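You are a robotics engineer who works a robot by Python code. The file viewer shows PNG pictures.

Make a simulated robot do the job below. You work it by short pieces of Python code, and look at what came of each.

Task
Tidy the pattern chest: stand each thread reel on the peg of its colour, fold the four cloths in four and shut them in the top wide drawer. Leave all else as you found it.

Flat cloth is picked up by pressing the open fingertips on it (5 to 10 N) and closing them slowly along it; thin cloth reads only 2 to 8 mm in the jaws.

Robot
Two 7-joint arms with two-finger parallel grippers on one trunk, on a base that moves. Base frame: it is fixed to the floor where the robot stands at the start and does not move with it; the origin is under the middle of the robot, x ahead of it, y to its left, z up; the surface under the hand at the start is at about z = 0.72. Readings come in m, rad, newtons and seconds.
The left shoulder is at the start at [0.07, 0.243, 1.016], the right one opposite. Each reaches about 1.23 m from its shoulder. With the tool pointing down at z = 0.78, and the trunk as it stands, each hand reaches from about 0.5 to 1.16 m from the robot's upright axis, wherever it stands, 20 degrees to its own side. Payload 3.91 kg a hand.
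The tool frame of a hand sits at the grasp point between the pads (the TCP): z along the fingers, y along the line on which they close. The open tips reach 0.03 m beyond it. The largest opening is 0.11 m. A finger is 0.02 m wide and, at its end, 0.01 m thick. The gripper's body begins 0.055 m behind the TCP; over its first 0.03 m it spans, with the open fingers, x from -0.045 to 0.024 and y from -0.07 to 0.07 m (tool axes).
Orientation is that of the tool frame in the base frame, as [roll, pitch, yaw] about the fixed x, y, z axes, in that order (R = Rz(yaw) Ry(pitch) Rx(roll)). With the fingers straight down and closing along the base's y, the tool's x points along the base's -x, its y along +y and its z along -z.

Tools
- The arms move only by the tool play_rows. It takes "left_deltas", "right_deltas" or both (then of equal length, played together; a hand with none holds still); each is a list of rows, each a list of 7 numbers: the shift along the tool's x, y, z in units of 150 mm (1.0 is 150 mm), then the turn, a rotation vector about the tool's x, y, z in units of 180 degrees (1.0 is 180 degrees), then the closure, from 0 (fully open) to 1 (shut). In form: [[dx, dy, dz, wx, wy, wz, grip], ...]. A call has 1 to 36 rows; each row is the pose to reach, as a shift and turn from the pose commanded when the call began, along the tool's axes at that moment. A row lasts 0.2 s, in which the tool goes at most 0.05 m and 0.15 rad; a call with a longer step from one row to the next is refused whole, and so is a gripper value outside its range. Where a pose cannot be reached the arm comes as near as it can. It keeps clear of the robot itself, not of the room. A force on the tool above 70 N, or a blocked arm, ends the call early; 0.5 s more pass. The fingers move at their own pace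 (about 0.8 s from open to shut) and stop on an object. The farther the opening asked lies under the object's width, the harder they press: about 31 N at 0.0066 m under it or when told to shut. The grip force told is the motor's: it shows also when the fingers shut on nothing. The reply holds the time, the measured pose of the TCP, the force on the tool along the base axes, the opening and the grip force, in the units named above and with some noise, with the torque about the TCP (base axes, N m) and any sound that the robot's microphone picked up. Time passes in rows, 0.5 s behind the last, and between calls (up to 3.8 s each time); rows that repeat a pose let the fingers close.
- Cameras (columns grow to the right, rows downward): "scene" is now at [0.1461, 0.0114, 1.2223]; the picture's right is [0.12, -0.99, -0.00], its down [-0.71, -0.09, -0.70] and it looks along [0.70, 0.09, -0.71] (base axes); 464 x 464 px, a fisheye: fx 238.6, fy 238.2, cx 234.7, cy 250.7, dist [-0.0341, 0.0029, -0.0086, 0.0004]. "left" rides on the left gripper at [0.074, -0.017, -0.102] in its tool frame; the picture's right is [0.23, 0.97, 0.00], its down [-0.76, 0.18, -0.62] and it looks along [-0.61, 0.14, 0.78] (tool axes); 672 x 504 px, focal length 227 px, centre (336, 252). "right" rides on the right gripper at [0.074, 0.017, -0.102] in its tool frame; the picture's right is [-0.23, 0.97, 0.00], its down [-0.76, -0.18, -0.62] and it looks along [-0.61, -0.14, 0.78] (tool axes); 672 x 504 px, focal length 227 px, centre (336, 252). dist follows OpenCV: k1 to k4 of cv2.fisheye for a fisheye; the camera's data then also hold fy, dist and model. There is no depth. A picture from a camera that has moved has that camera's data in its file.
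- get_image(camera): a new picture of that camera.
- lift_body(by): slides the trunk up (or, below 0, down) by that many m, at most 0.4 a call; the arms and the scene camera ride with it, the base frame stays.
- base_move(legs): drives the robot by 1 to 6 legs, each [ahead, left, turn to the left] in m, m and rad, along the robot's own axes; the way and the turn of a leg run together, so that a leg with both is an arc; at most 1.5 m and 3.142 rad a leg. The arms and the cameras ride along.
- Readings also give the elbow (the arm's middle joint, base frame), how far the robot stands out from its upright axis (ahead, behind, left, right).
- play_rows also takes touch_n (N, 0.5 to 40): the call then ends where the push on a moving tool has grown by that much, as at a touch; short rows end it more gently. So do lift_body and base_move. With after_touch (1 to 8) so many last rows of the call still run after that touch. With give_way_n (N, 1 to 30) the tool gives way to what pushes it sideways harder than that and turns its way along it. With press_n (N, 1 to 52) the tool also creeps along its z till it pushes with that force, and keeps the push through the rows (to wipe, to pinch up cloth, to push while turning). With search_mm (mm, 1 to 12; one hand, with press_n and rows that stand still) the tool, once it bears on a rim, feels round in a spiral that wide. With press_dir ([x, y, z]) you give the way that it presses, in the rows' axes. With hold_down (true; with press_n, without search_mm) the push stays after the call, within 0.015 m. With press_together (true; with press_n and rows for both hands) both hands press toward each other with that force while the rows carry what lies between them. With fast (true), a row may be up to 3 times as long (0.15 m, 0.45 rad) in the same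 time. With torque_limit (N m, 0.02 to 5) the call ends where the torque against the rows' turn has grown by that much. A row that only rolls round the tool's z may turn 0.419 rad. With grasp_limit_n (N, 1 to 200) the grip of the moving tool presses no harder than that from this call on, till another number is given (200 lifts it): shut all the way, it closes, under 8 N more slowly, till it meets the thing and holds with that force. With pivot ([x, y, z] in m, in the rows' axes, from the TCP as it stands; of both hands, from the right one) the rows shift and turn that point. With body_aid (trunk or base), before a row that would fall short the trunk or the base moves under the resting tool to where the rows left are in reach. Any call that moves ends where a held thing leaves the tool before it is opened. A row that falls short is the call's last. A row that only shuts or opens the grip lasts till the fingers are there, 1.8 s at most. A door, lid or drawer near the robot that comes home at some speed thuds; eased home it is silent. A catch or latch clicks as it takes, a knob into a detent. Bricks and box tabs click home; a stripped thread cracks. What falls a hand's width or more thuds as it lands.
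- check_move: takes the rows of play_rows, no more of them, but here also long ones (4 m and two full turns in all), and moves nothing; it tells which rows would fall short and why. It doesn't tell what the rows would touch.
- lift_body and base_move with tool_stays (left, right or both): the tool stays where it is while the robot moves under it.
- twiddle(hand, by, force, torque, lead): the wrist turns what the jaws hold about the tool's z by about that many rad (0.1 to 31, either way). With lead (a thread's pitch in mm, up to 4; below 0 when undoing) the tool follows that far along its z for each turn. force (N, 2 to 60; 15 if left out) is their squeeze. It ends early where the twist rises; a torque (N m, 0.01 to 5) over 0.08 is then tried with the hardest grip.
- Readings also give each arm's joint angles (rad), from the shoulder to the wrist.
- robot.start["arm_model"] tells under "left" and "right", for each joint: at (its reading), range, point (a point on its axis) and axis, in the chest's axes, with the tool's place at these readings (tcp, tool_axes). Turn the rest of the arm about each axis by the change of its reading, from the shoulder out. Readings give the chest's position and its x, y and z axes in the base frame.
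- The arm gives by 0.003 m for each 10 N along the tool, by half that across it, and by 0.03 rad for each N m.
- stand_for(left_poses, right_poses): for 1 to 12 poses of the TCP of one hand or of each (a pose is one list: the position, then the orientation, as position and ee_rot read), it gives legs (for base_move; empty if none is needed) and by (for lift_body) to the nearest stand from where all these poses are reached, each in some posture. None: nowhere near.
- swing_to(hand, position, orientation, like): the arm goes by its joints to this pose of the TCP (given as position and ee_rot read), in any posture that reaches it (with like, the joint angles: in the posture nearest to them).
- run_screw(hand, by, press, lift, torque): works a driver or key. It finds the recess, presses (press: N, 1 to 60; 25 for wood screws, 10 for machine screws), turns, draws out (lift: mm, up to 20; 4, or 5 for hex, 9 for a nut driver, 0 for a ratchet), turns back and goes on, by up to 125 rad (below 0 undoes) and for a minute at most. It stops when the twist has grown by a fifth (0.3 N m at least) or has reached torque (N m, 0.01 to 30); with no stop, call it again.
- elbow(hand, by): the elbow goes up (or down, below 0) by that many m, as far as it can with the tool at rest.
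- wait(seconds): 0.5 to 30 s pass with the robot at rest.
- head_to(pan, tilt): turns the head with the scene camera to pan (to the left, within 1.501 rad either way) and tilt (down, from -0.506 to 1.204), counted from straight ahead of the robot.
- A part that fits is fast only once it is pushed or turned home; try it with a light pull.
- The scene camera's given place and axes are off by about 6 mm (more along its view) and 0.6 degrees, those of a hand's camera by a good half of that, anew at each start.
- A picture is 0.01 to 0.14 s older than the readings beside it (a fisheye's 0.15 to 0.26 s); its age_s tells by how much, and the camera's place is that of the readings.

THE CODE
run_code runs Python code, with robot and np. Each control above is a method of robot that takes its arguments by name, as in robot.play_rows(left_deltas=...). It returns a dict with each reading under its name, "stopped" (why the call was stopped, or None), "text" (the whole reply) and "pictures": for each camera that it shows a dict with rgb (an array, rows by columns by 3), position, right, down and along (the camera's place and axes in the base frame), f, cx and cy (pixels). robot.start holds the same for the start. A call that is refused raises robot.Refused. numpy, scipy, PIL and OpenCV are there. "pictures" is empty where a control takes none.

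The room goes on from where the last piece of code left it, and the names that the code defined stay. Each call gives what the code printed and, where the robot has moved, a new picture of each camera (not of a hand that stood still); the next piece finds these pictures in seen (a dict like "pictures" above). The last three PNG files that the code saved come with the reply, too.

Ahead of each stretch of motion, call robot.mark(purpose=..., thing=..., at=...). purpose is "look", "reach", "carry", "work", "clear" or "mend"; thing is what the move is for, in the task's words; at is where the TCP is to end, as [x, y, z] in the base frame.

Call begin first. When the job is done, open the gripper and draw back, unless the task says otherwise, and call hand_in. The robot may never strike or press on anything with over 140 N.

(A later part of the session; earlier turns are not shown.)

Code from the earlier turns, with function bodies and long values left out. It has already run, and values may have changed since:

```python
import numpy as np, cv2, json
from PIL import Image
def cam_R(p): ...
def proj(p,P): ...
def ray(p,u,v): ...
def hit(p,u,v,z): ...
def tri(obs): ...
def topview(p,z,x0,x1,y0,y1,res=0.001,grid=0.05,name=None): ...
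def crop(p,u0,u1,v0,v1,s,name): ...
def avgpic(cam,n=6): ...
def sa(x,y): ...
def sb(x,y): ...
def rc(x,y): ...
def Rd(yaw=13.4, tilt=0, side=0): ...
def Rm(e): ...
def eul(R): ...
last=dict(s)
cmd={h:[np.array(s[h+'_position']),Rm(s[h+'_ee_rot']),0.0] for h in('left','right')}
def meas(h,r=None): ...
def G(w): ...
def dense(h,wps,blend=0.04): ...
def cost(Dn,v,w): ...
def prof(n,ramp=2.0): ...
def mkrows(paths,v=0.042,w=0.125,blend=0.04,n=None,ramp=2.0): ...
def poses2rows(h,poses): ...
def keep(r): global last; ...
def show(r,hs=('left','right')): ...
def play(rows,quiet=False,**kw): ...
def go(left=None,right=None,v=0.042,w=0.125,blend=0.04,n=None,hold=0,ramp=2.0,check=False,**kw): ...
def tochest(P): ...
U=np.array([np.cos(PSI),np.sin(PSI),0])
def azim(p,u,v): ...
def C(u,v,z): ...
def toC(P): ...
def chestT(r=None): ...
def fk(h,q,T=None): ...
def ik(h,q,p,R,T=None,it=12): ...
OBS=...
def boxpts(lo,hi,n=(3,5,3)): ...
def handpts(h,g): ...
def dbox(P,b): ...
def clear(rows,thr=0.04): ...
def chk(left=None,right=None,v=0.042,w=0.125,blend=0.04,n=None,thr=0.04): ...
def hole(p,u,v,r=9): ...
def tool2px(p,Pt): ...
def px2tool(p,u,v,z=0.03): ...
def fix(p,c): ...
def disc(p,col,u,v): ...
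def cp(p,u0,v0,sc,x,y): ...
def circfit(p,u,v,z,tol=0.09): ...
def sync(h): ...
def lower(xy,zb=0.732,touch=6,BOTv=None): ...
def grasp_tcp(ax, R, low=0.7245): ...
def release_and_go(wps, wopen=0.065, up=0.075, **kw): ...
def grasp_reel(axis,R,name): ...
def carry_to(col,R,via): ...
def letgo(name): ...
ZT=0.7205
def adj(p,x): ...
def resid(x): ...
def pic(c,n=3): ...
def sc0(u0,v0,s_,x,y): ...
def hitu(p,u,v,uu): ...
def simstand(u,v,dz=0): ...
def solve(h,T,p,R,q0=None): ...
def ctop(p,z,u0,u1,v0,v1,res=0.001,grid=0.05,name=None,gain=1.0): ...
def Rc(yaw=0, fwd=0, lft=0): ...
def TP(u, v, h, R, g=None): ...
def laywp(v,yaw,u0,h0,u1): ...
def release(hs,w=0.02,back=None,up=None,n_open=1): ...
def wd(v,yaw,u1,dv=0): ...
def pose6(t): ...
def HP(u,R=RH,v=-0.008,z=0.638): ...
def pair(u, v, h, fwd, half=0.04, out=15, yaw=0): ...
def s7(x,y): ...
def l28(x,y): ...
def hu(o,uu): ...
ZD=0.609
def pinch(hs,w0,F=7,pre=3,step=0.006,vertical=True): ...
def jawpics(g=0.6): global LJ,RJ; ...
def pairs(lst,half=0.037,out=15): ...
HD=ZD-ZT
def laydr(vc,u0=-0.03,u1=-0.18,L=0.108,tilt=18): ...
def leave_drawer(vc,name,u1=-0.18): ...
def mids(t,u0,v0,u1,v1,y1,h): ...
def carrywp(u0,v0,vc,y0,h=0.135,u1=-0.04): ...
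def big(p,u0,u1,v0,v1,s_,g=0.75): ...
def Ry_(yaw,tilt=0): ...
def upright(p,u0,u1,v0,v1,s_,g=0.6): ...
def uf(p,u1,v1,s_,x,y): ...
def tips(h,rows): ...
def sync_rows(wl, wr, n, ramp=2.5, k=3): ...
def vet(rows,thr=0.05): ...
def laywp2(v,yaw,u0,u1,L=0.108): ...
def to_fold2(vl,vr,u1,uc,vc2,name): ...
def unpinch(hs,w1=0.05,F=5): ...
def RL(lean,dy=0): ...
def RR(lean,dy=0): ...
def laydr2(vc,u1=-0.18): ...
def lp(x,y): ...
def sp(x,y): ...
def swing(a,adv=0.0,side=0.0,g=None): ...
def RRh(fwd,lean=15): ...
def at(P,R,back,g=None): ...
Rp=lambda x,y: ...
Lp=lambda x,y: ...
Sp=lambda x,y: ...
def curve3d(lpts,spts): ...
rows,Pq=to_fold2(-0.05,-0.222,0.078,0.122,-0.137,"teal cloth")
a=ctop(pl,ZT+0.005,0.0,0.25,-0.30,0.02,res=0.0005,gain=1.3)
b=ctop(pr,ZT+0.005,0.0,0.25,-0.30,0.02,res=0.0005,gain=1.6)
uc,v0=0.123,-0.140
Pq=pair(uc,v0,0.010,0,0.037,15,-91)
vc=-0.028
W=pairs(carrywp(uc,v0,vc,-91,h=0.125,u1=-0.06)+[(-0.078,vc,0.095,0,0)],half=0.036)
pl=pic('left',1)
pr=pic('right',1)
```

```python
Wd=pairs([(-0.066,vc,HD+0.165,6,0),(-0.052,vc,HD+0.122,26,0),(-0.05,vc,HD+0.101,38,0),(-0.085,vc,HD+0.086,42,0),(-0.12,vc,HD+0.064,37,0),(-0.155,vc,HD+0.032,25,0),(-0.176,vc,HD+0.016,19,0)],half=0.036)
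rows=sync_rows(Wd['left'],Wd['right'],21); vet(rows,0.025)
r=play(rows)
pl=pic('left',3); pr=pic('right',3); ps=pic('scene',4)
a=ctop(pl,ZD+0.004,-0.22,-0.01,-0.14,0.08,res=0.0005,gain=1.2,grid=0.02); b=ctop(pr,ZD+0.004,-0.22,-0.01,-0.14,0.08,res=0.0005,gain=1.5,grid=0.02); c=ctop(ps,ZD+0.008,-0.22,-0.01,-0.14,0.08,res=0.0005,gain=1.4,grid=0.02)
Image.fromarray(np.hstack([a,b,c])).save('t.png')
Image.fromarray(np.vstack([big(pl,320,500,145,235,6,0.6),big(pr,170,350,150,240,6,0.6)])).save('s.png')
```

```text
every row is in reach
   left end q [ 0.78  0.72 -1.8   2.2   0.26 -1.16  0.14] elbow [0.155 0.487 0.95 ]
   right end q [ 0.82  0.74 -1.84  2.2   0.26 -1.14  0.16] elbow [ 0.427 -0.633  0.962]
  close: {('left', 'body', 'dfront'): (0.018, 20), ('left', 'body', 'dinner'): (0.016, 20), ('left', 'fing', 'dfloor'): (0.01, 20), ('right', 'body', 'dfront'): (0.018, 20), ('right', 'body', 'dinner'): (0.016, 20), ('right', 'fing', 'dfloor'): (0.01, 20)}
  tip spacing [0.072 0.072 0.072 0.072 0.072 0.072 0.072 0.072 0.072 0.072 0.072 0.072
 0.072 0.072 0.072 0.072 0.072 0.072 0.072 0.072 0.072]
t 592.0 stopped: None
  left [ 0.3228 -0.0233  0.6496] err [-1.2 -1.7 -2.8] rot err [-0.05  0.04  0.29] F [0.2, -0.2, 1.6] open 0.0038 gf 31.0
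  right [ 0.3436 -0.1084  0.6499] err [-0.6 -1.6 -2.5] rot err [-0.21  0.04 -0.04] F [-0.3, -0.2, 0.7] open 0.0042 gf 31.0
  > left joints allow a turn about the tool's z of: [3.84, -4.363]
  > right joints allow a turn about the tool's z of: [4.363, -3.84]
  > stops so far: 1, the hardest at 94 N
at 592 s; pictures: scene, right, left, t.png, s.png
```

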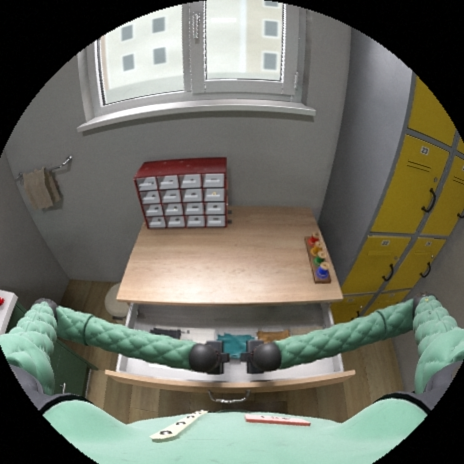

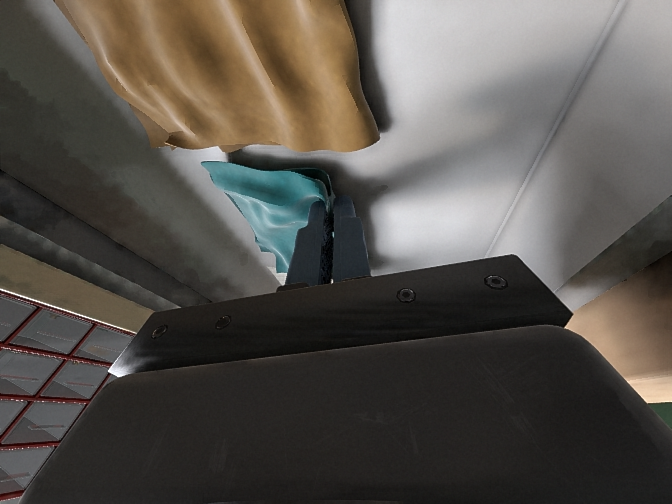

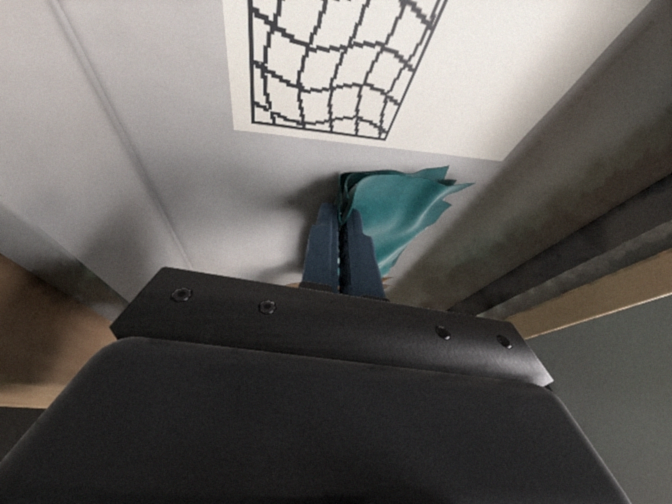

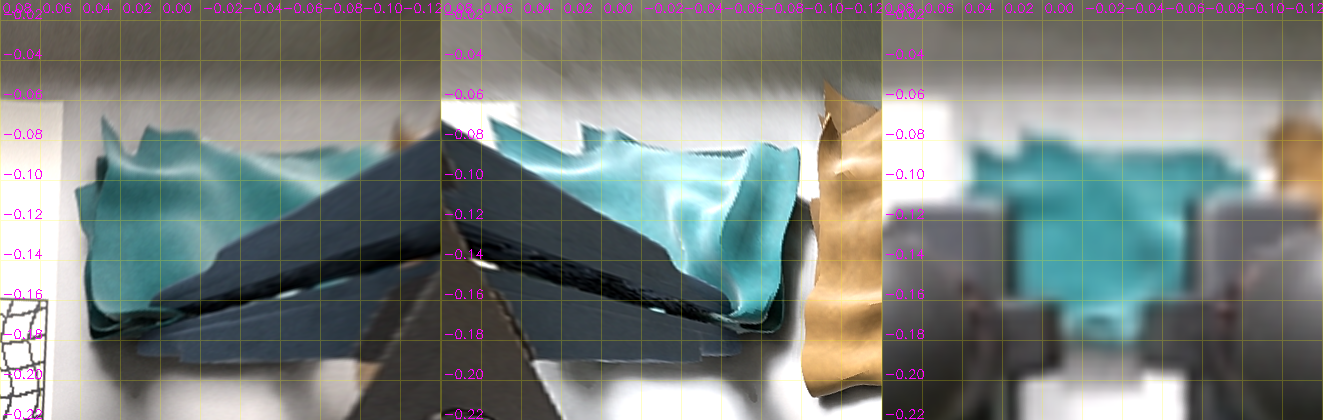

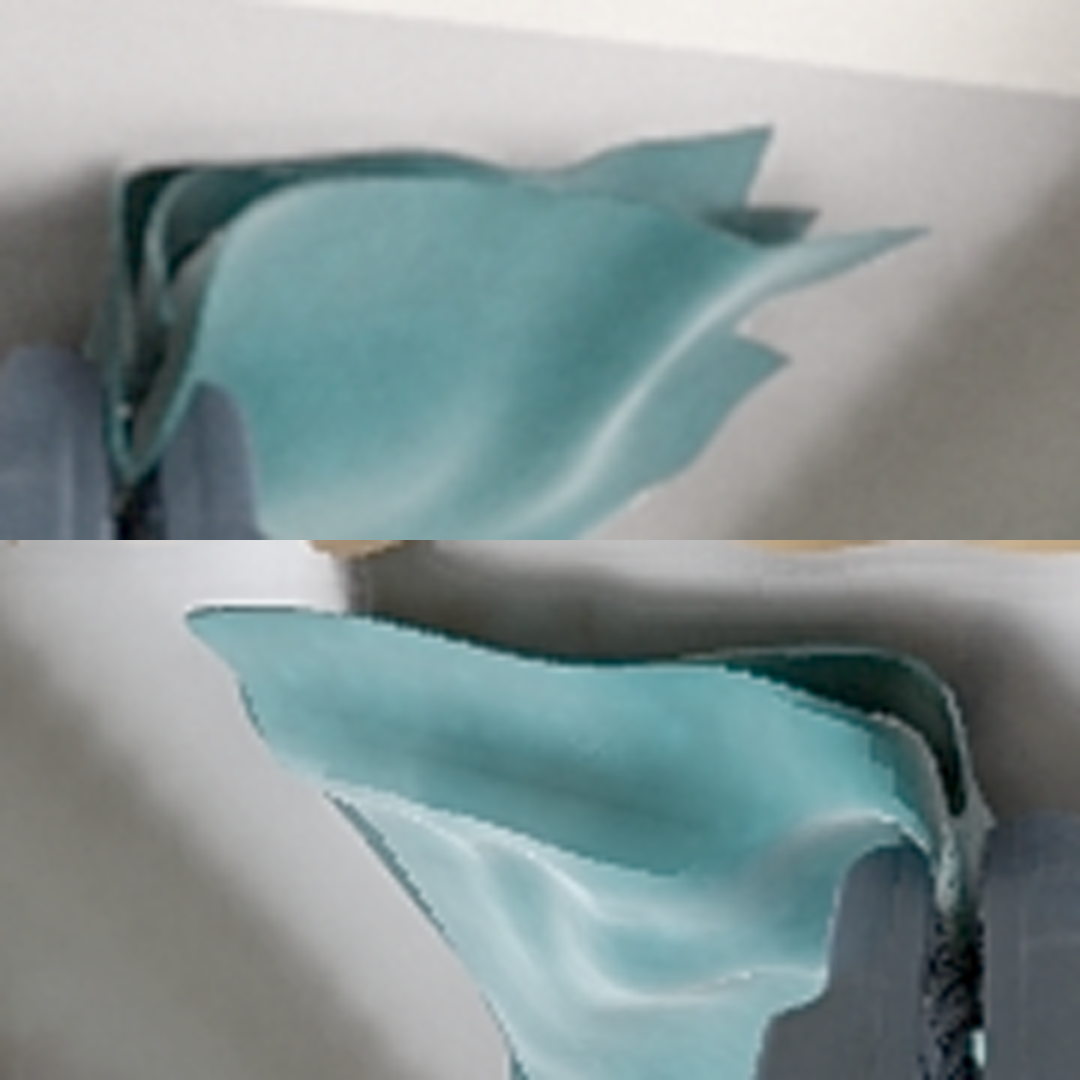

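```python
r=leave_drawer(vc,"teal cloth",u1=-0.177)
pl=pic('left',3); pr=pic('right',3); ps=pic('scene',5)
a=ctop(pl,ZD+0.005,-0.25,-0.02,-0.14,0.10,res=0.0004,gain=1.2,grid=0.02); b=ctop(pr,ZD+0.005,-0.25,-0.02,-0.14,0.10,res=0.0004,gain=1.5,grid=0.02)
Image.fromarray(np.hstack([a,b])).save('t.png')
ctop(ps,ZD+0.005,-0.30,0.0,-0.45,0.42,res=0.0007,gain=1.2,name='s.png')
```

```text
left end q [ 0.93  0.76 -1.73  2.32  0.71 -1.27  0.08] elbow [0.185 0.508 1.008]
   right end q [ 0.97  0.77 -1.78  2.33  0.72 -1.24  0.1 ] elbow [ 0.463 -0.638  1.023]
  close: {('left', 'body', 'dfront'): (0.015, 0), ('left', 'body', 'dinner'): (0.019, 0), ('left', 'fing', 'dfloor'): (0.01, 0), ('right', 'body', 'dfront'): (0.016, 0), ('right', 'fing', 'dfloor'): (0.01, 0)}
t 595.0 stopped: None
  left [ 0.3169 -0.0098  0.7495] err [-0.2  0.7 -0.2] rot err [-0.25 -0.02 -0.36] F [-0.1, -0.6, 0.6] open 0.0438 gf 0.0
  right [ 0.3436 -0.1197  0.7496] err [ 0.5  0.2 -0.1] rot err [0.19 0.26 0.3 ] F [-0.2, -0.3, -0.2] open 0.0461 gf 0.1
  > left joints allow a turn about the tool's z of: [3.84, -4.189]
  > right joints allow a turn about the tool's z of: [4.189, -3.665]
  > stops so far: 1, the hardest at 94 N
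at 595 s; pictures: scene, right, left, t.png, s.png
```

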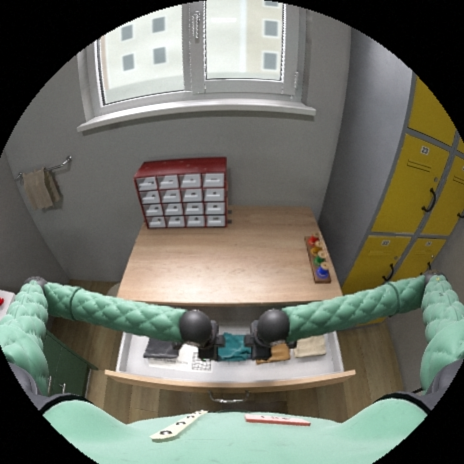

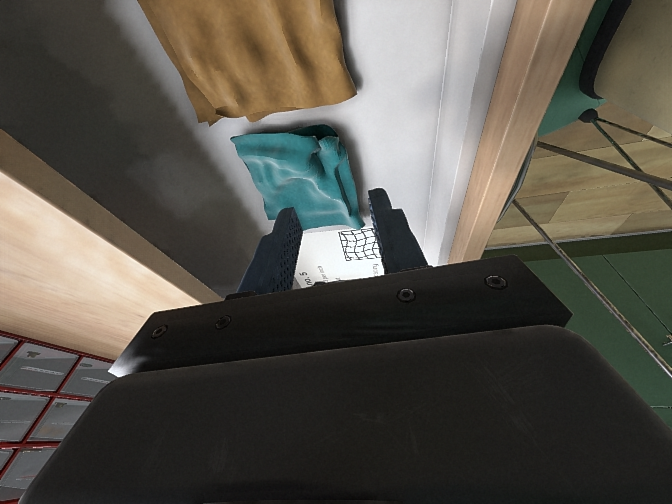

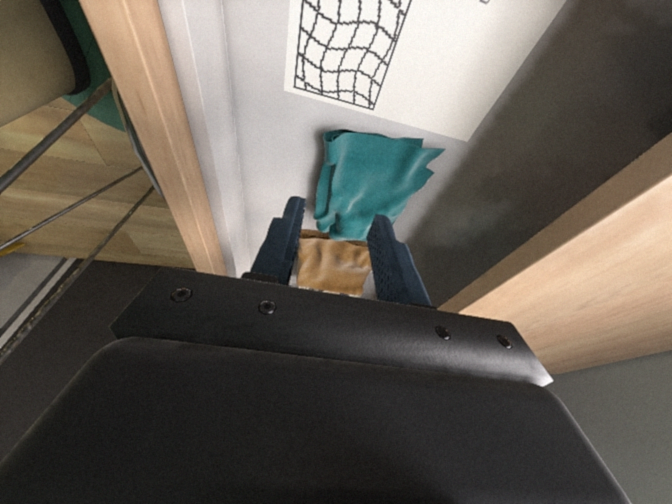

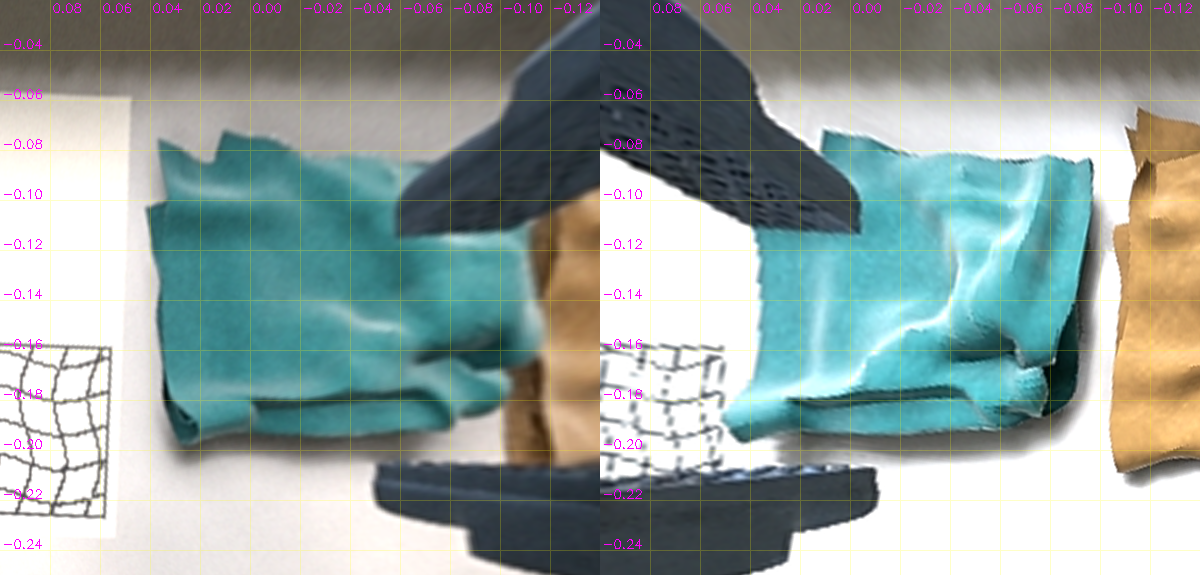

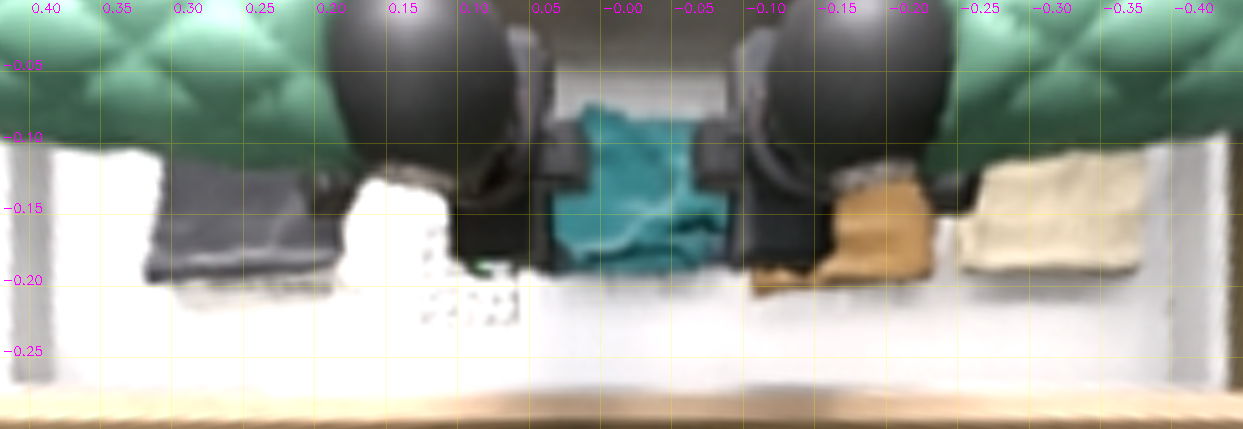

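```python
Image.fromarray(np.hstack([big(pl,295,455,115,255,5,0.6),big(pr,220,380,105,245,5,0.6)])).save('t.png')
print(toC(pl['position']),toC(pr['position']))
ims=[]
for z in(0.015,0.025,0.035):
    a=ctop(pl,ZD+z,-0.21,-0.07,-0.11,-0.02,res=0.0004,gain=1.3,grid=0.02); b=ctop(pr,ZD+z,-0.21,-0.07,-0.11,-0.02,res=0.0004,gain=1.2,grid=0.02)
    ims.append(np.vstack([a,b]))
Image.fromarray(np.hstack(ims)).save('s.png')
```

```text
[-0.214575    0.12320238  0.83203672] [-0.21387906 -0.17301346  0.83370572]
at 595 s; pictures: t.png, s.png
```

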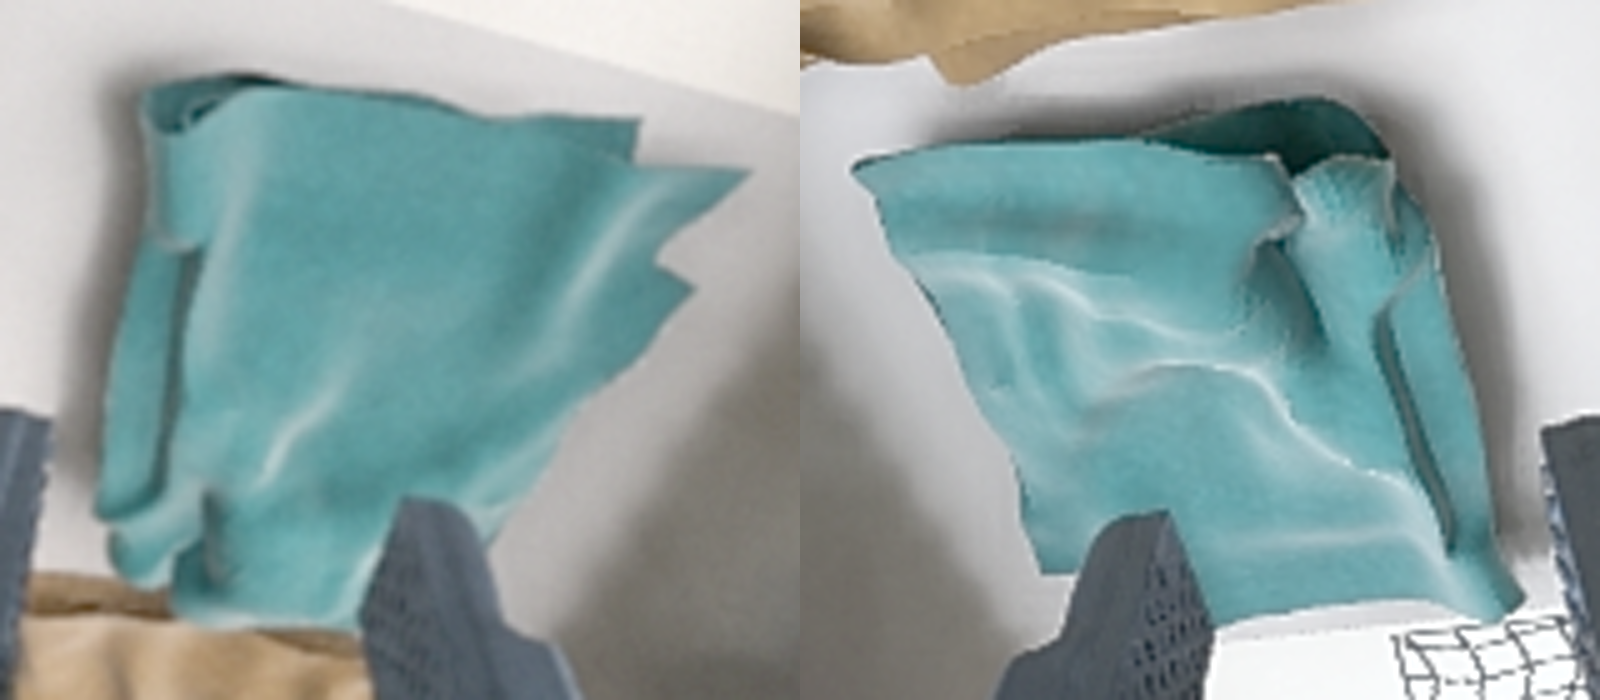

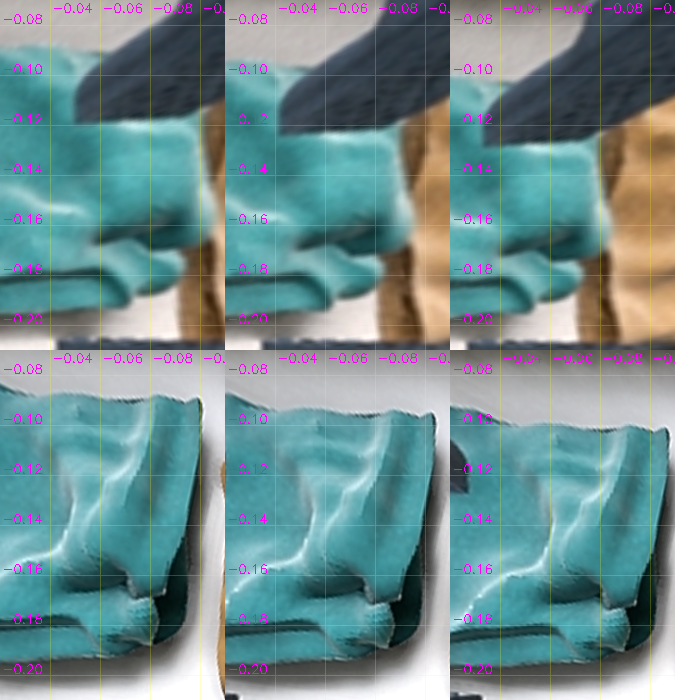

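```python
for h in('left','right'): sync(h)
def PUSH(uface,tilt,z=0.657,g=1.0,v=-0.01):
    # shut fingers, the far edge of their tip touching the drawer front at (uface, z)
    R=Rc(90,tilt); yfar=R[:,1]*np.sign(R[:,1]@U)
    return (C(uface,v,z)-0.0105*yfar-0.03*R[:,2],R,g)
WR=[TP(-0.23,-0.06,0.02,Rc(90,8,8),G(0.03)),PUSH(-0.324,14,0.725),PUSH(-0.321,16,0.662)]
WL=[TP(-0.19,0.08,0.06,Rc(-90,6,-10)),TP(-0.18,0.22,0.13,Rc(-75,10,-6)),TP(-0.17,0.28,0.15,Rc(-65,12,-4),G(0.07))]
rows=sync_rows(WL,WR,14); vet(rows,0.04)
for k in last:
    if 'stand' in k or 'out' in k: print(k,last[k])
chk(left=WL,right=WR+[PUSH(-0.2,24),PUSH(-0.05,34),PUSH(0.005,35)],thr=0.03)
p,R,_=WR[-1]; body,fing=handpts('right',1.0); print('body u range',toC(body@R.T+p)[:,0].min().round(3),'z min',toC(body@R.T+p)[:,2].min().round(3))
p,R=HP(-0.351)[:2]; print('earlier pull pose body u',toC(body@R.T+p)[:,0].min().round(3))
```

```text
left hand would fall short: row 7, 8, 9, 10, 11, 12, 13, 14 (row 7: joint 4 at its end (1 is at the shoulder); short by 0.009 m and 0.017 rad; the last pose is in reach with the trunk moved by 0.1 m; with body_aid the robot looks for a place from which the rows are in reach)
   left end q [ 1.09  1.39 -1.61  2.51  0.91 -1.25  0.14] elbow [-0.063  0.635  1.198]
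   right end q [ 0.79  0.44 -2.    2.32  0.3  -1.71  0.45] elbow [ 0.436 -0.489  0.894]
  close: {('right', 'fing', 'dfront'): (0.004, 13), ('right', 'fing', 'dinner'): (0.03, 13)}
  tip spacing [0.103 0.11  0.126 0.143 0.164 0.187 0.213 0.241 0.269 0.296 0.324 0.361
 0.385 0.393]
left joints allow a turn about the tool's z of [3.84, -4.189]
right joints allow a turn about the tool's z of [4.189, -3.665]
stands out [0.51, 0.27, 0.67, 0.68]
15 rows: left hand would fall short: row 8, 9, 10, 11, 12, 13, 14, 15 (row 8: joint 4 at its end (1 is at the shoulder); short by 0.012 m and 0.017 rad; the last pose is in reach with the trunk moved by 0.1 m; with body_aid the robot looks for a place from which the rows are in reach)
   left end q [ 1.09  1.39 -1.6   2.51  0.91 -1.25  0.14] elbow [-0.063  0.635  1.197]
   right end q [ 1.02  0.48 -1.89  1.96  0.26 -1.39  0.24] elbow [ 0.511 -0.49   0.993]
  close: {('right', 'body', 'chest'): (0.029, 14), ('right', 'body', 'dfront'): (0.016, 8), ('right', 'fing', 'chest'): (0.01, 14), ('right', 'fing', 'dfront'): (-0.009, 6), ('right', 'fing', 'dinner'): (-0.001, 6)}
body u range -0.441 z min 0.722
earlier pull pose body u -0.485
at 595 s; pictures: scene
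```

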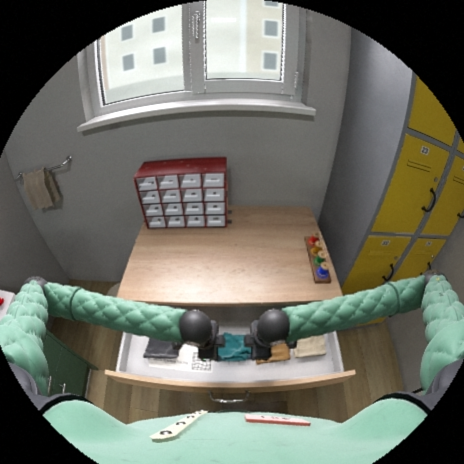

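```python
WL=[TP(-0.17,0.06,0.06,Rc(-90,6,-10)),TP(-0.10,0.15,0.12,Rc(-82,9,-7)),TP(-0.06,0.20,0.14,Rc(-75,10,-5),G(0.07))]
rows=sync_rows(WL,WR,14); vet(rows,0.04)
t=robot.check_move(**{h+'_deltas':q.tolist() for h,q in rows.items()})['text']; assert 'every row' in t
robot.mark(purpose="reach",thing="top wide drawer",at=WR[-1][0].round(4).tolist())
r=play(rows)
ps=pic('scene',5); ctop(ps,ZD+0.005,-0.30,0.0,-0.45,0.42,res=0.0007,gain=1.1,name='s.png')
```

```text
every row is in reach
   left end q [ 1.16  1.1  -1.57  2.35  1.04 -1.32 -0.01] elbow [0.085 0.607 1.151]
   right end q [ 0.79  0.44 -2.    2.32  0.3  -1.71  0.45] elbow [ 0.436 -0.489  0.894]
  close: {('right', 'fing', 'dfront'): (0.004, 13), ('right', 'fing', 'dinner'): (0.03, 13)}
  tip spacing [0.102 0.106 0.117 0.133 0.154 0.181 0.214 0.249 0.282 0.309 0.337 0.37
 0.391 0.398]
t 599.1 stopped: None
  left [0.3976 0.1882 0.8901] err [-0.   0.2  0.2] rot err [ 0.12  0.3  -0.05] F [0.0, -0.1, 0.4] open 0.0706 gf 0.0
  right [ 0.1799 -0.0816  0.6871] err [-0.3  0.8 -0.8] rot err [-0.39 -0.11 -0.12] F [0.2, -0.4, -0.2] open 0.0 gf 24.1
  > left joints allow a turn about the tool's z of: [3.142, -3.142]
  > right joints allow a turn about the tool's z of: [3.84, -4.189]
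  > stops so far: 1, the hardest at 94 N
at 599 s; pictures: scene, right, left, s.png
```

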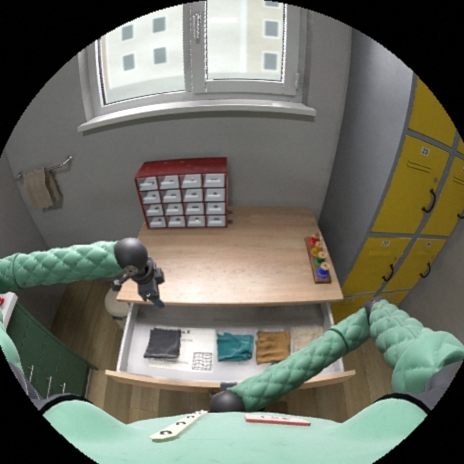

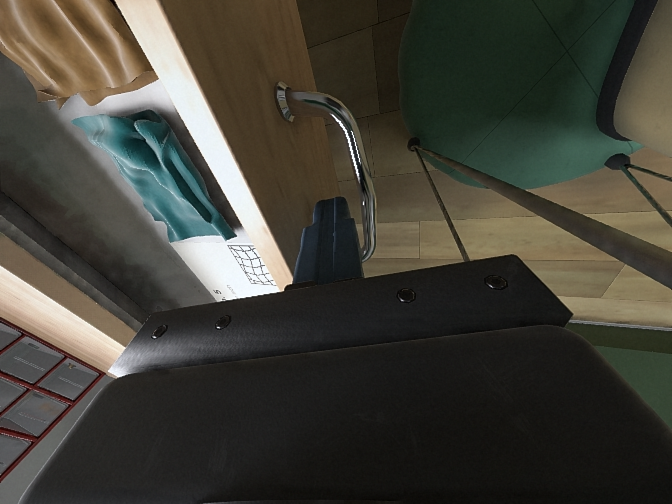

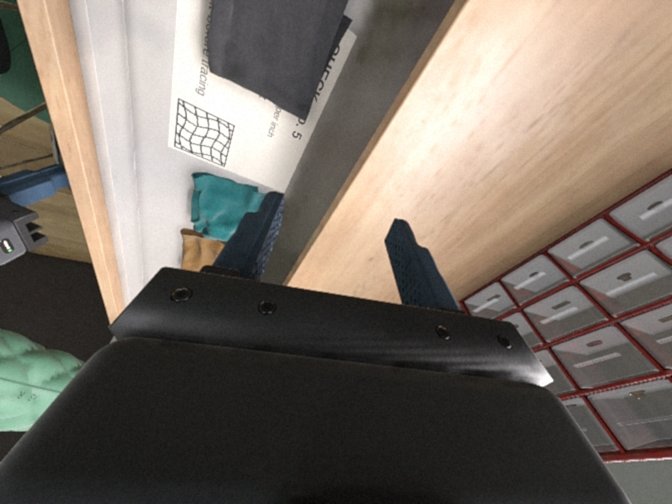

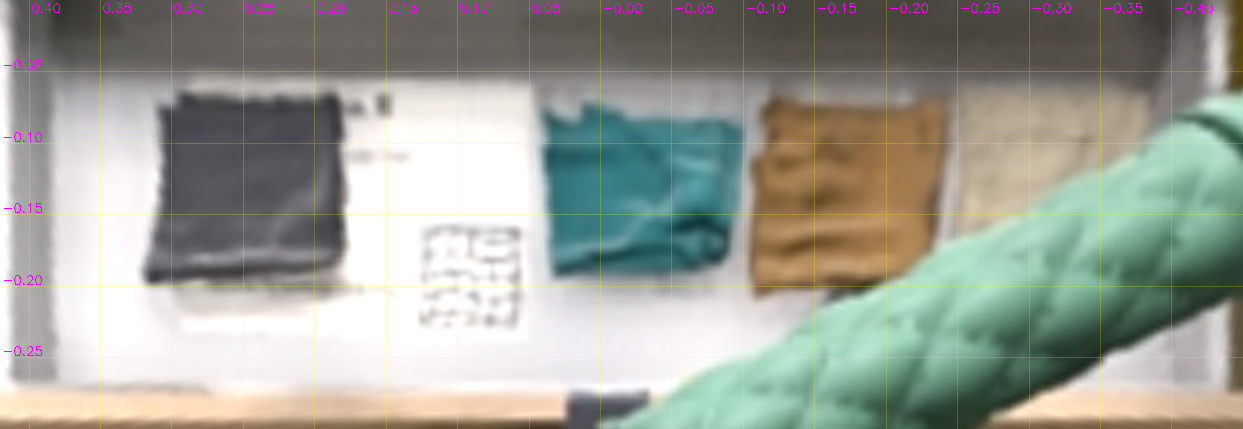

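```python
sync('right')
WR=[PUSH(-0.30,18,0.661),PUSH(-0.2,25,0.659),PUSH(-0.10,32,0.657),PUSH(-0.02,35,0.656)]
rows=mkrows({'right':WR},blend=0.02,n=26,ramp=4)
print(robot.check_move(right_deltas=rows['right'].tolist())['text'])
robot.mark(purpose="work",thing="top wide drawer",at=PUSH(0.005,35,0.656)[0].round(4).tolist())
r=play(rows)
print(r['text'][-600:])
pr=pic('right',2); Image.fromarray(big(pr,150,480,0,300,3,0.6)).save('t.png')
```

```text
every row is in reach
t 604.6 stopped: None
  right [ 0.4592 -0.0157  0.6795] err [-6.6 -1.4  4.9] rot err [-0.04  0.18 -0.  ] F [-16.8, -7.8, 14.3] open 0.0 gf 24.3
  > right joints allow a turn about the tool's z of: [4.014, -3.84]
  > stops so far: 1, the hardest at 94 N
6.8, -7.8, 14.3]
right_wrist_torque: [-0.03, -0.01, -0.06]
right_opening: 0.0
right_gripper_force: 24.3
right_joint angles: [1.018, 0.482, -1.913, 2.028, 0.23, -1.449, 0.283]
right_elbow: [0.508, -0.493, 0.991]
right joints allow a turn about the tool's z of: [4.014, -3.84]
trunk travel left (down, up): [-0.706, 0.234]
robot x, y, heading: [-0.0735, -0.1543, 0.234]
stands out: [0.58, 0.27, 0.78, 0.55]
chest position: [-0.0643, -0.1512, 1.261]
chest axes: [[0.973, 0.2306, -0.0056], [-0.2306, 0.9731, -0.0018], [0.005, 0.003, 1.0]]
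head pan, tilt: [0.0, 0.798]
stops so far: 1, the hardest at 94 N
at 605 s; pictures: scene, right, t.png
```

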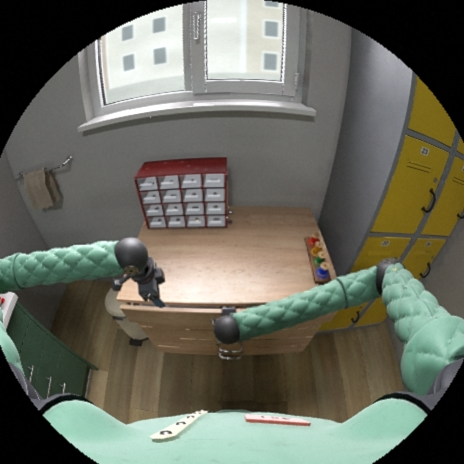

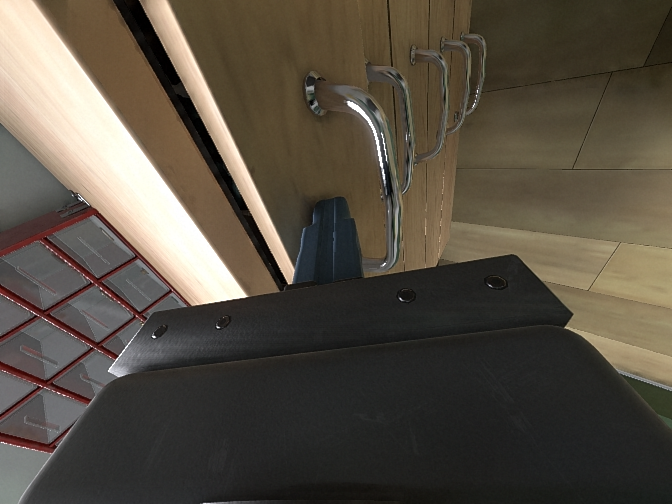

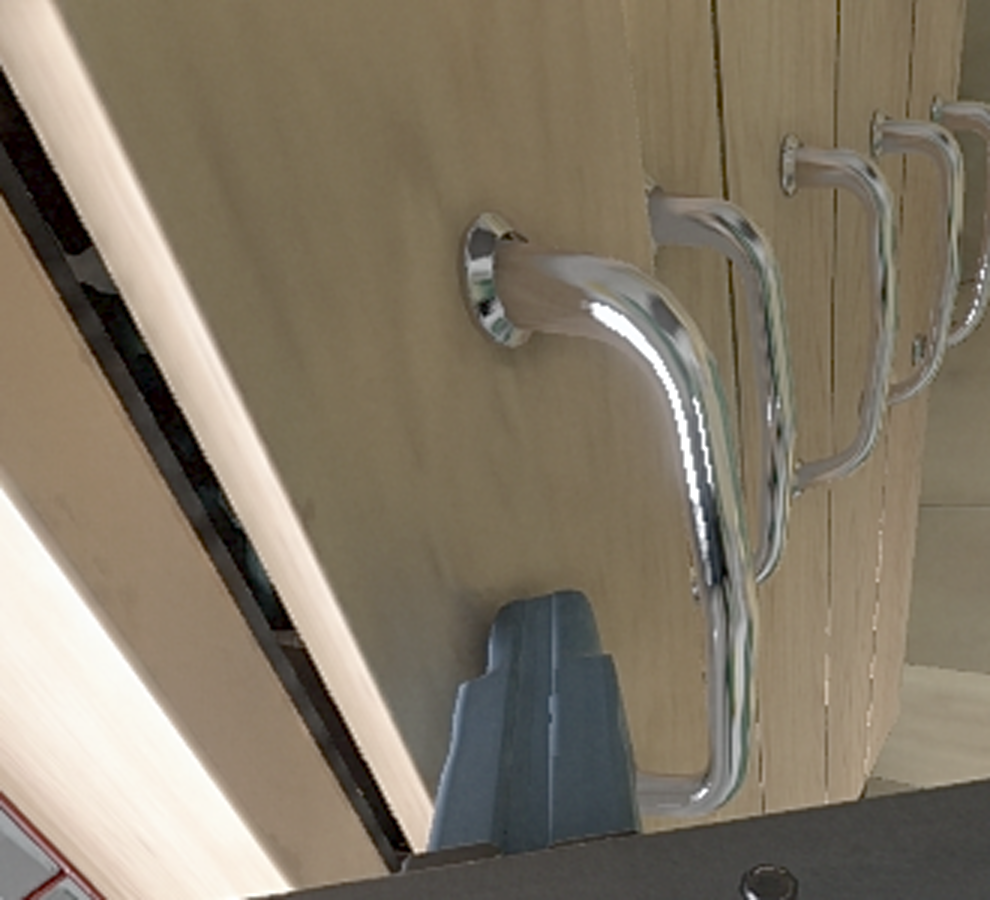

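```python
WR=[PUSH(-0.008,35,0.660),PUSH(0.020,35,0.660)]
rows=mkrows({'right':WR},blend=0.005,n=14,ramp=1.5)
r=play(rows,touch_n=9)
p,R=meas('right'); yfar=R[:,1]*np.sign(R[:,1]@U); print('contact',toC(p+0.03*R[:,2]+0.0105*yfar).round(4))
print([l for l in r['text'].split('\n') if 'sound' in l.lower() or 'stop' in l.lower()])
pr=pic('right',2); Image.fromarray(big(pr,150,480,0,300,3,0.6)).save('t.png')
```

```text
t 606.5 stopped: stopped in row 7 (right hand): the force on the tool changed by as much as was asked; the commanded pose now lies on the row's line, as far along as the tool got
  right [ 0.4741 -0.0123  0.6792] err [0. 0. 0.] rot err [-0.21  0.38 -0.  ] F [0.2, -0.5, -0.4] open 0.0 gf 24.1
  > right joints allow a turn about the tool's z of: [4.189, -3.84]
  > stops so far: 1, the hardest at 94 N
  > stopped in row 7 (right hand): the force on the tool changed by as much as was asked; the commanded pose now lies on the row's line, as far along as the tool got
contact [-0.0115 -0.01    0.6605]
['stops so far: 1, the hardest at 94 N', "stopped in row 7 (right hand): the force on the tool changed by as much as was asked; the commanded pose now lies on the row's line, as far along as the tool got"]
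at 607 s; pictures: scene, right, t.png
```

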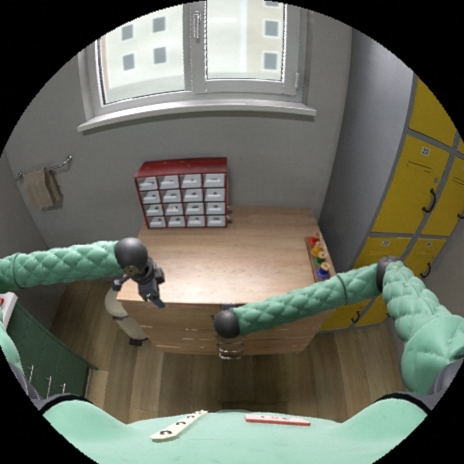

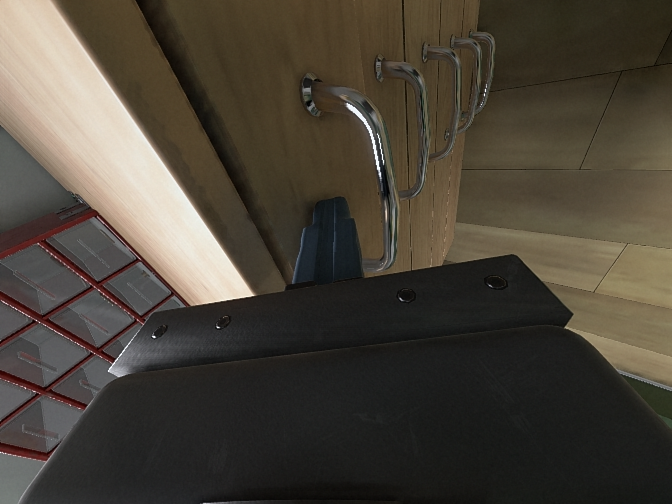

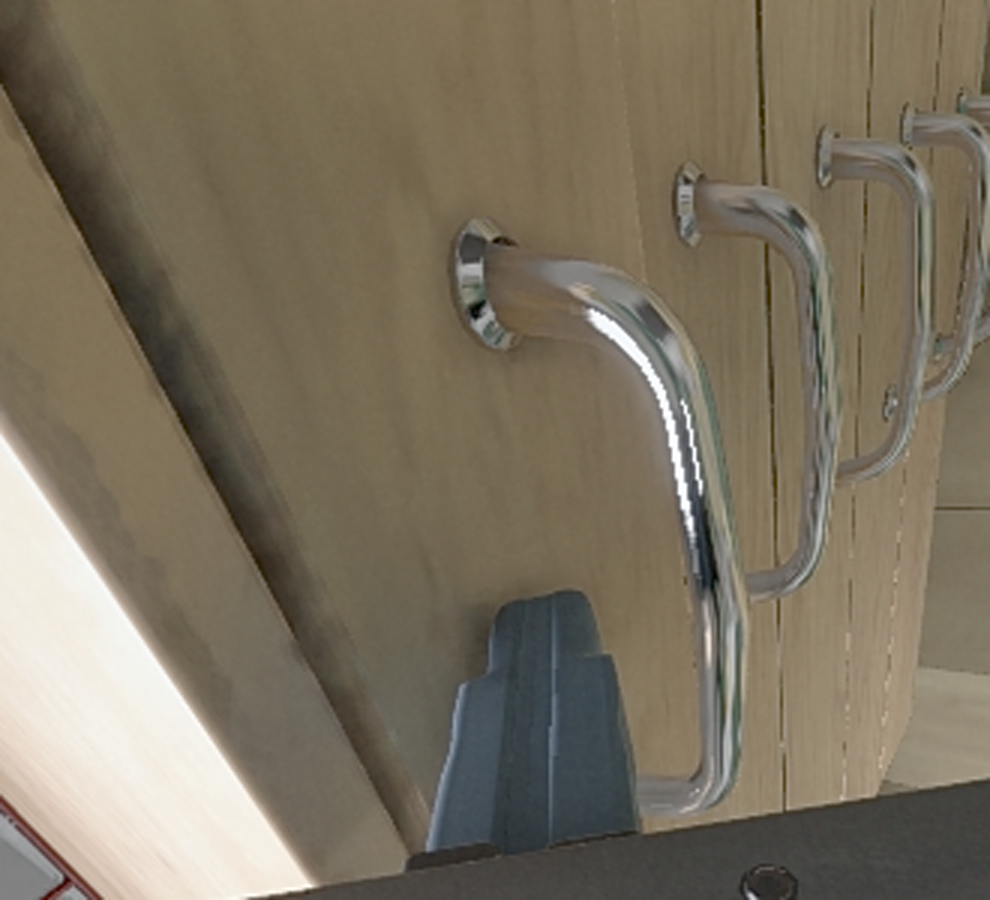

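```python
rows=mkrows({'right':[PUSH(0.018,35,0.660)]},n=12,ramp=1.5)
r=play(rows,touch_n=28)
p,R=meas('right'); yfar=R[:,1]*np.sign(R[:,1]@U); print('contact',toC(p+0.03*R[:,2]+0.0105*yfar).round(4))
print([l for l in r['text'].split('\n') if 'sound' in l.lower() or 'heard' in l.lower()])
pr=pic('right',2); Image.fromarray(big(pr,150,520,0,300,3,0.6)).save('t.png')
```

```text
t 609.1 stopped: None
  right [ 0.4949 -0.0072  0.6789] err [-7.8 -1.7  0.3] rot err [-0.3   0.77 -0.01] F [-20.7, -6.5, -0.8] open 0.0 gf 23.6
  > right joints allow a turn about the tool's z of: [4.189, -3.84]
  > heard: click
  > stops so far: 1, the hardest at 94 N
contact [ 0.0097 -0.0098  0.66  ]
['heard: click']
at 609 s; pictures: scene, right, t.png
```

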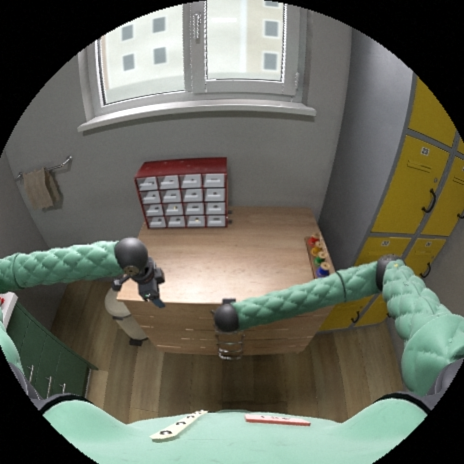

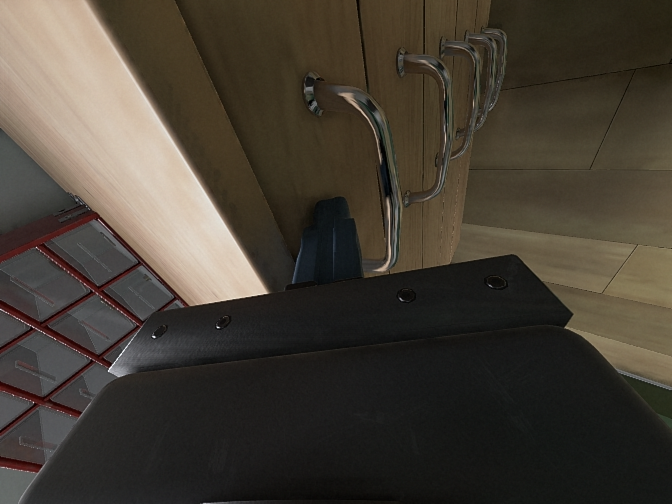

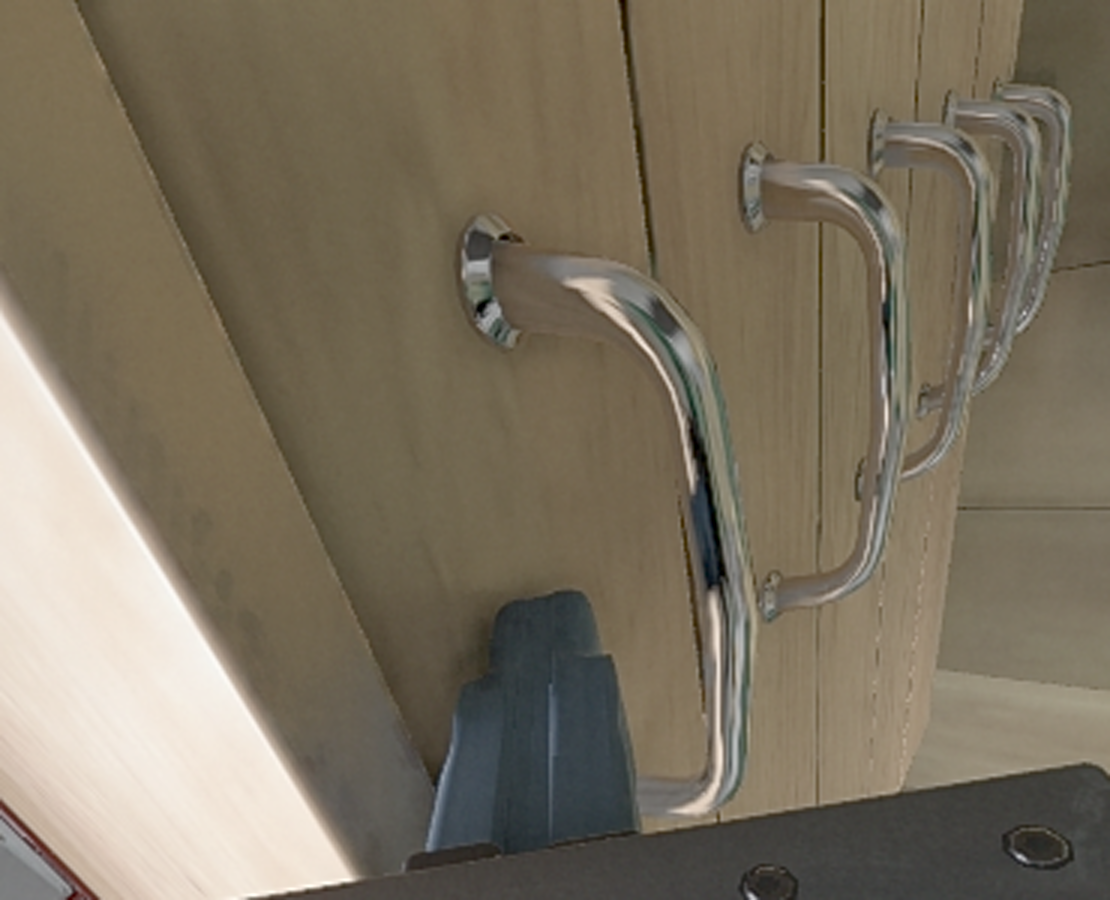

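```python
print(cmd['right'])
p=PUSH(0.018,35,0.660); print(p)
for q in (PUSH(0.0,35,0.668),PUSH(-0.05,33,0.73),TP(-0.12,-0.15,0.10,Rc(90,20),G(0.07))):
    print(toC(q[0]), np.round(q[1],2).tolist(), q[2])
```

```text
[array([ 0.50272167, -0.00553734,  0.67855201]), array([[ 2.31747903e-01, -7.96851349e-01,  5.57961322e-01],
       [-9.72775878e-01, -1.89836769e-01,  1.32925137e-01],
       [-4.56742966e-17, -5.73576436e-01, -8.19152044e-01]]), np.float64(1.0)]
(array([ 0.50272167, -0.00553734,  0.67855201]), array([[ 2.31747903e-01, -7.96851349e-01,  5.57961322e-01],
       [-9.72775878e-01, -1.89836769e-01,  1.32925137e-01],
       [-4.46437380e-17, -5.73576436e-01, -8.19152044e-01]]), 1.0)
[-0.02580839 -0.01        0.68655201] [[0.23, -0.8, 0.56], [-0.97, -0.19, 0.13], [-0.0, -0.57, -0.82]] 1.0
[-0.07514521 -0.01        0.74944141] [[0.23, -0.82, 0.53], [-0.97, -0.19, 0.13], [-0.0, -0.54, -0.84]] 1.0
[-0.1302606  -0.15        0.84869078] [[0.23, -0.91, 0.33], [-0.97, -0.22, 0.08], [-0.0, -0.34, -0.94]] 0.36363636363636354
at 609 s; pictures: none, as the robot has not moved
```

```python
wp=[PUSH(0.0,35,0.672),PUSH(-0.05,33,0.735),TP(-0.11,-0.15,0.11,Rc(90,20),G(0.07))]
chk(right=wp,blend=0.02)
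print(toC(cmd['left'][0]))
```

```text
9 rows: every row is in reach
   right end q [ 1.2   0.84 -1.79  2.44  0.68 -1.49  0.12] elbow [ 0.488 -0.661  1.116]
  close: {('right', 'body', 'chest'): (0.032, 0), ('right', 'fing', 'chest'): (0.001, 0)}
[-0.06518962  0.20261467  0.88993181]
at 609 s; pictures: scene
```

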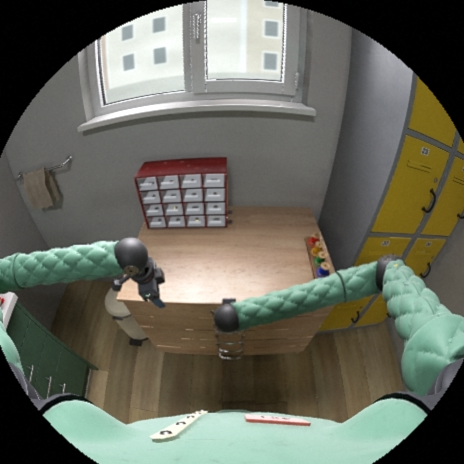

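```python
for k,v_ in OBS.items(): print(k,v_)
print(toC(np.array([0.488,-0.661,1.116])))
try:
    print({k:v for k,v in last.items() if k not in('pictures','text')})
except Exception as e: print(e)
```

```text
locker ([0.145, -1.3, 0], [0.7, -0.528, 2])
lockhandles ([0.09, -1.3, 0], [0.2, -0.72, 2])
wall ([0.59, -2, 0], [1, 2, 3])
cab ([0.411, -0.003, 0.7], [0.6, 0.42, 1.06])
chest ([-0.004, -0.46, 0.685], [0.6, 0.44, 0.721])
pegs ([0.09, -0.43, 0.7], [0.33, -0.365, 0.79])
sill ([0.5, -0.5, 1.22], [0.7, 1.2, 1.35])
rwall ([-2, -2, 0], [1, -1.22, 3])
green ([-2, 0.85, 0], [-0.12, 1.5, 0.95])
dfront ([-0.316, -0.445, 0.59], [-0.29, 0.425, 0.687])
dinner ([-0.29, -0.42, 0.6], [-0.278, 0.405, 0.662])
dleft ([-0.3, 0.383, 0.6], [0, 0.41, 0.662])
dright ([-0.3, -0.425, 0.6], [0, -0.398, 0.662])
dfloor ([-0.3, -0.42, 0.59], [0.0, 0.4, 0.609])
cabhandles ([0.396, 0.015, 0.75], [0.42, 0.4, 1.04])
[-0.17403137 -0.64420655  1.116     ]
{'stopped': None, 'time_s': 609.1, 'left_position': [0.3972, 0.1881, 0.8899], 'left_ee_rot': [2.998, 0.124, 2.049], 'left_contact_force': [0.2, -0.4, 0.4], 'left_wrist_torque': [0.05, 0.04, 0.02], 'left_opening': 0.0706, 'left_gripper_force': 0.1, 'left_joint angles': [1.169, 1.096, -1.573, 2.368, 1.033, -1.332, 0.007], 'left_elbow': [0.086, 0.608, 1.152], 'right_position': [0.4949, -0.0072, 0.6789], 'right_ee_rot': [-2.545, -0.002, -1.337], 'right_contact_force': [-20.7, -6.5, -0.8], 'right_wrist_torque': [-0.02, 0.42, -0.04], 'right_opening': 0.0, 'right_gripper_force': 23.6, 'right_joint angles': [1.04, 0.482, -1.888, 1.974, 0.278, -1.398, 0.243], 'right_elbow': [0.514, -0.491, 1.0], "right joints allow a turn about the tool's z of": [4.189, -3.84], 'trunk travel left (down, up)': [-0.707, 0.233], 'robot x, y, heading': [-0.0734, -0.1543, 0.234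], 'stands out': [0.61, 0.27, 0.79, 0.55], 'chest position': [-0.0633, -0.1508, 1.2609], 'chest axes': [[0.973, 0.2305, -0.0064], [-0.2305, 0.9731, -0.0019], [0.0058, 0.0034, 1.0]], 'head pan, tilt': [0.0, 0.798], 'heard': 'click', 'stops so far': '1, the hardest at 94 N'}
at 609 s; pictures: none, as the robot has not moved
```

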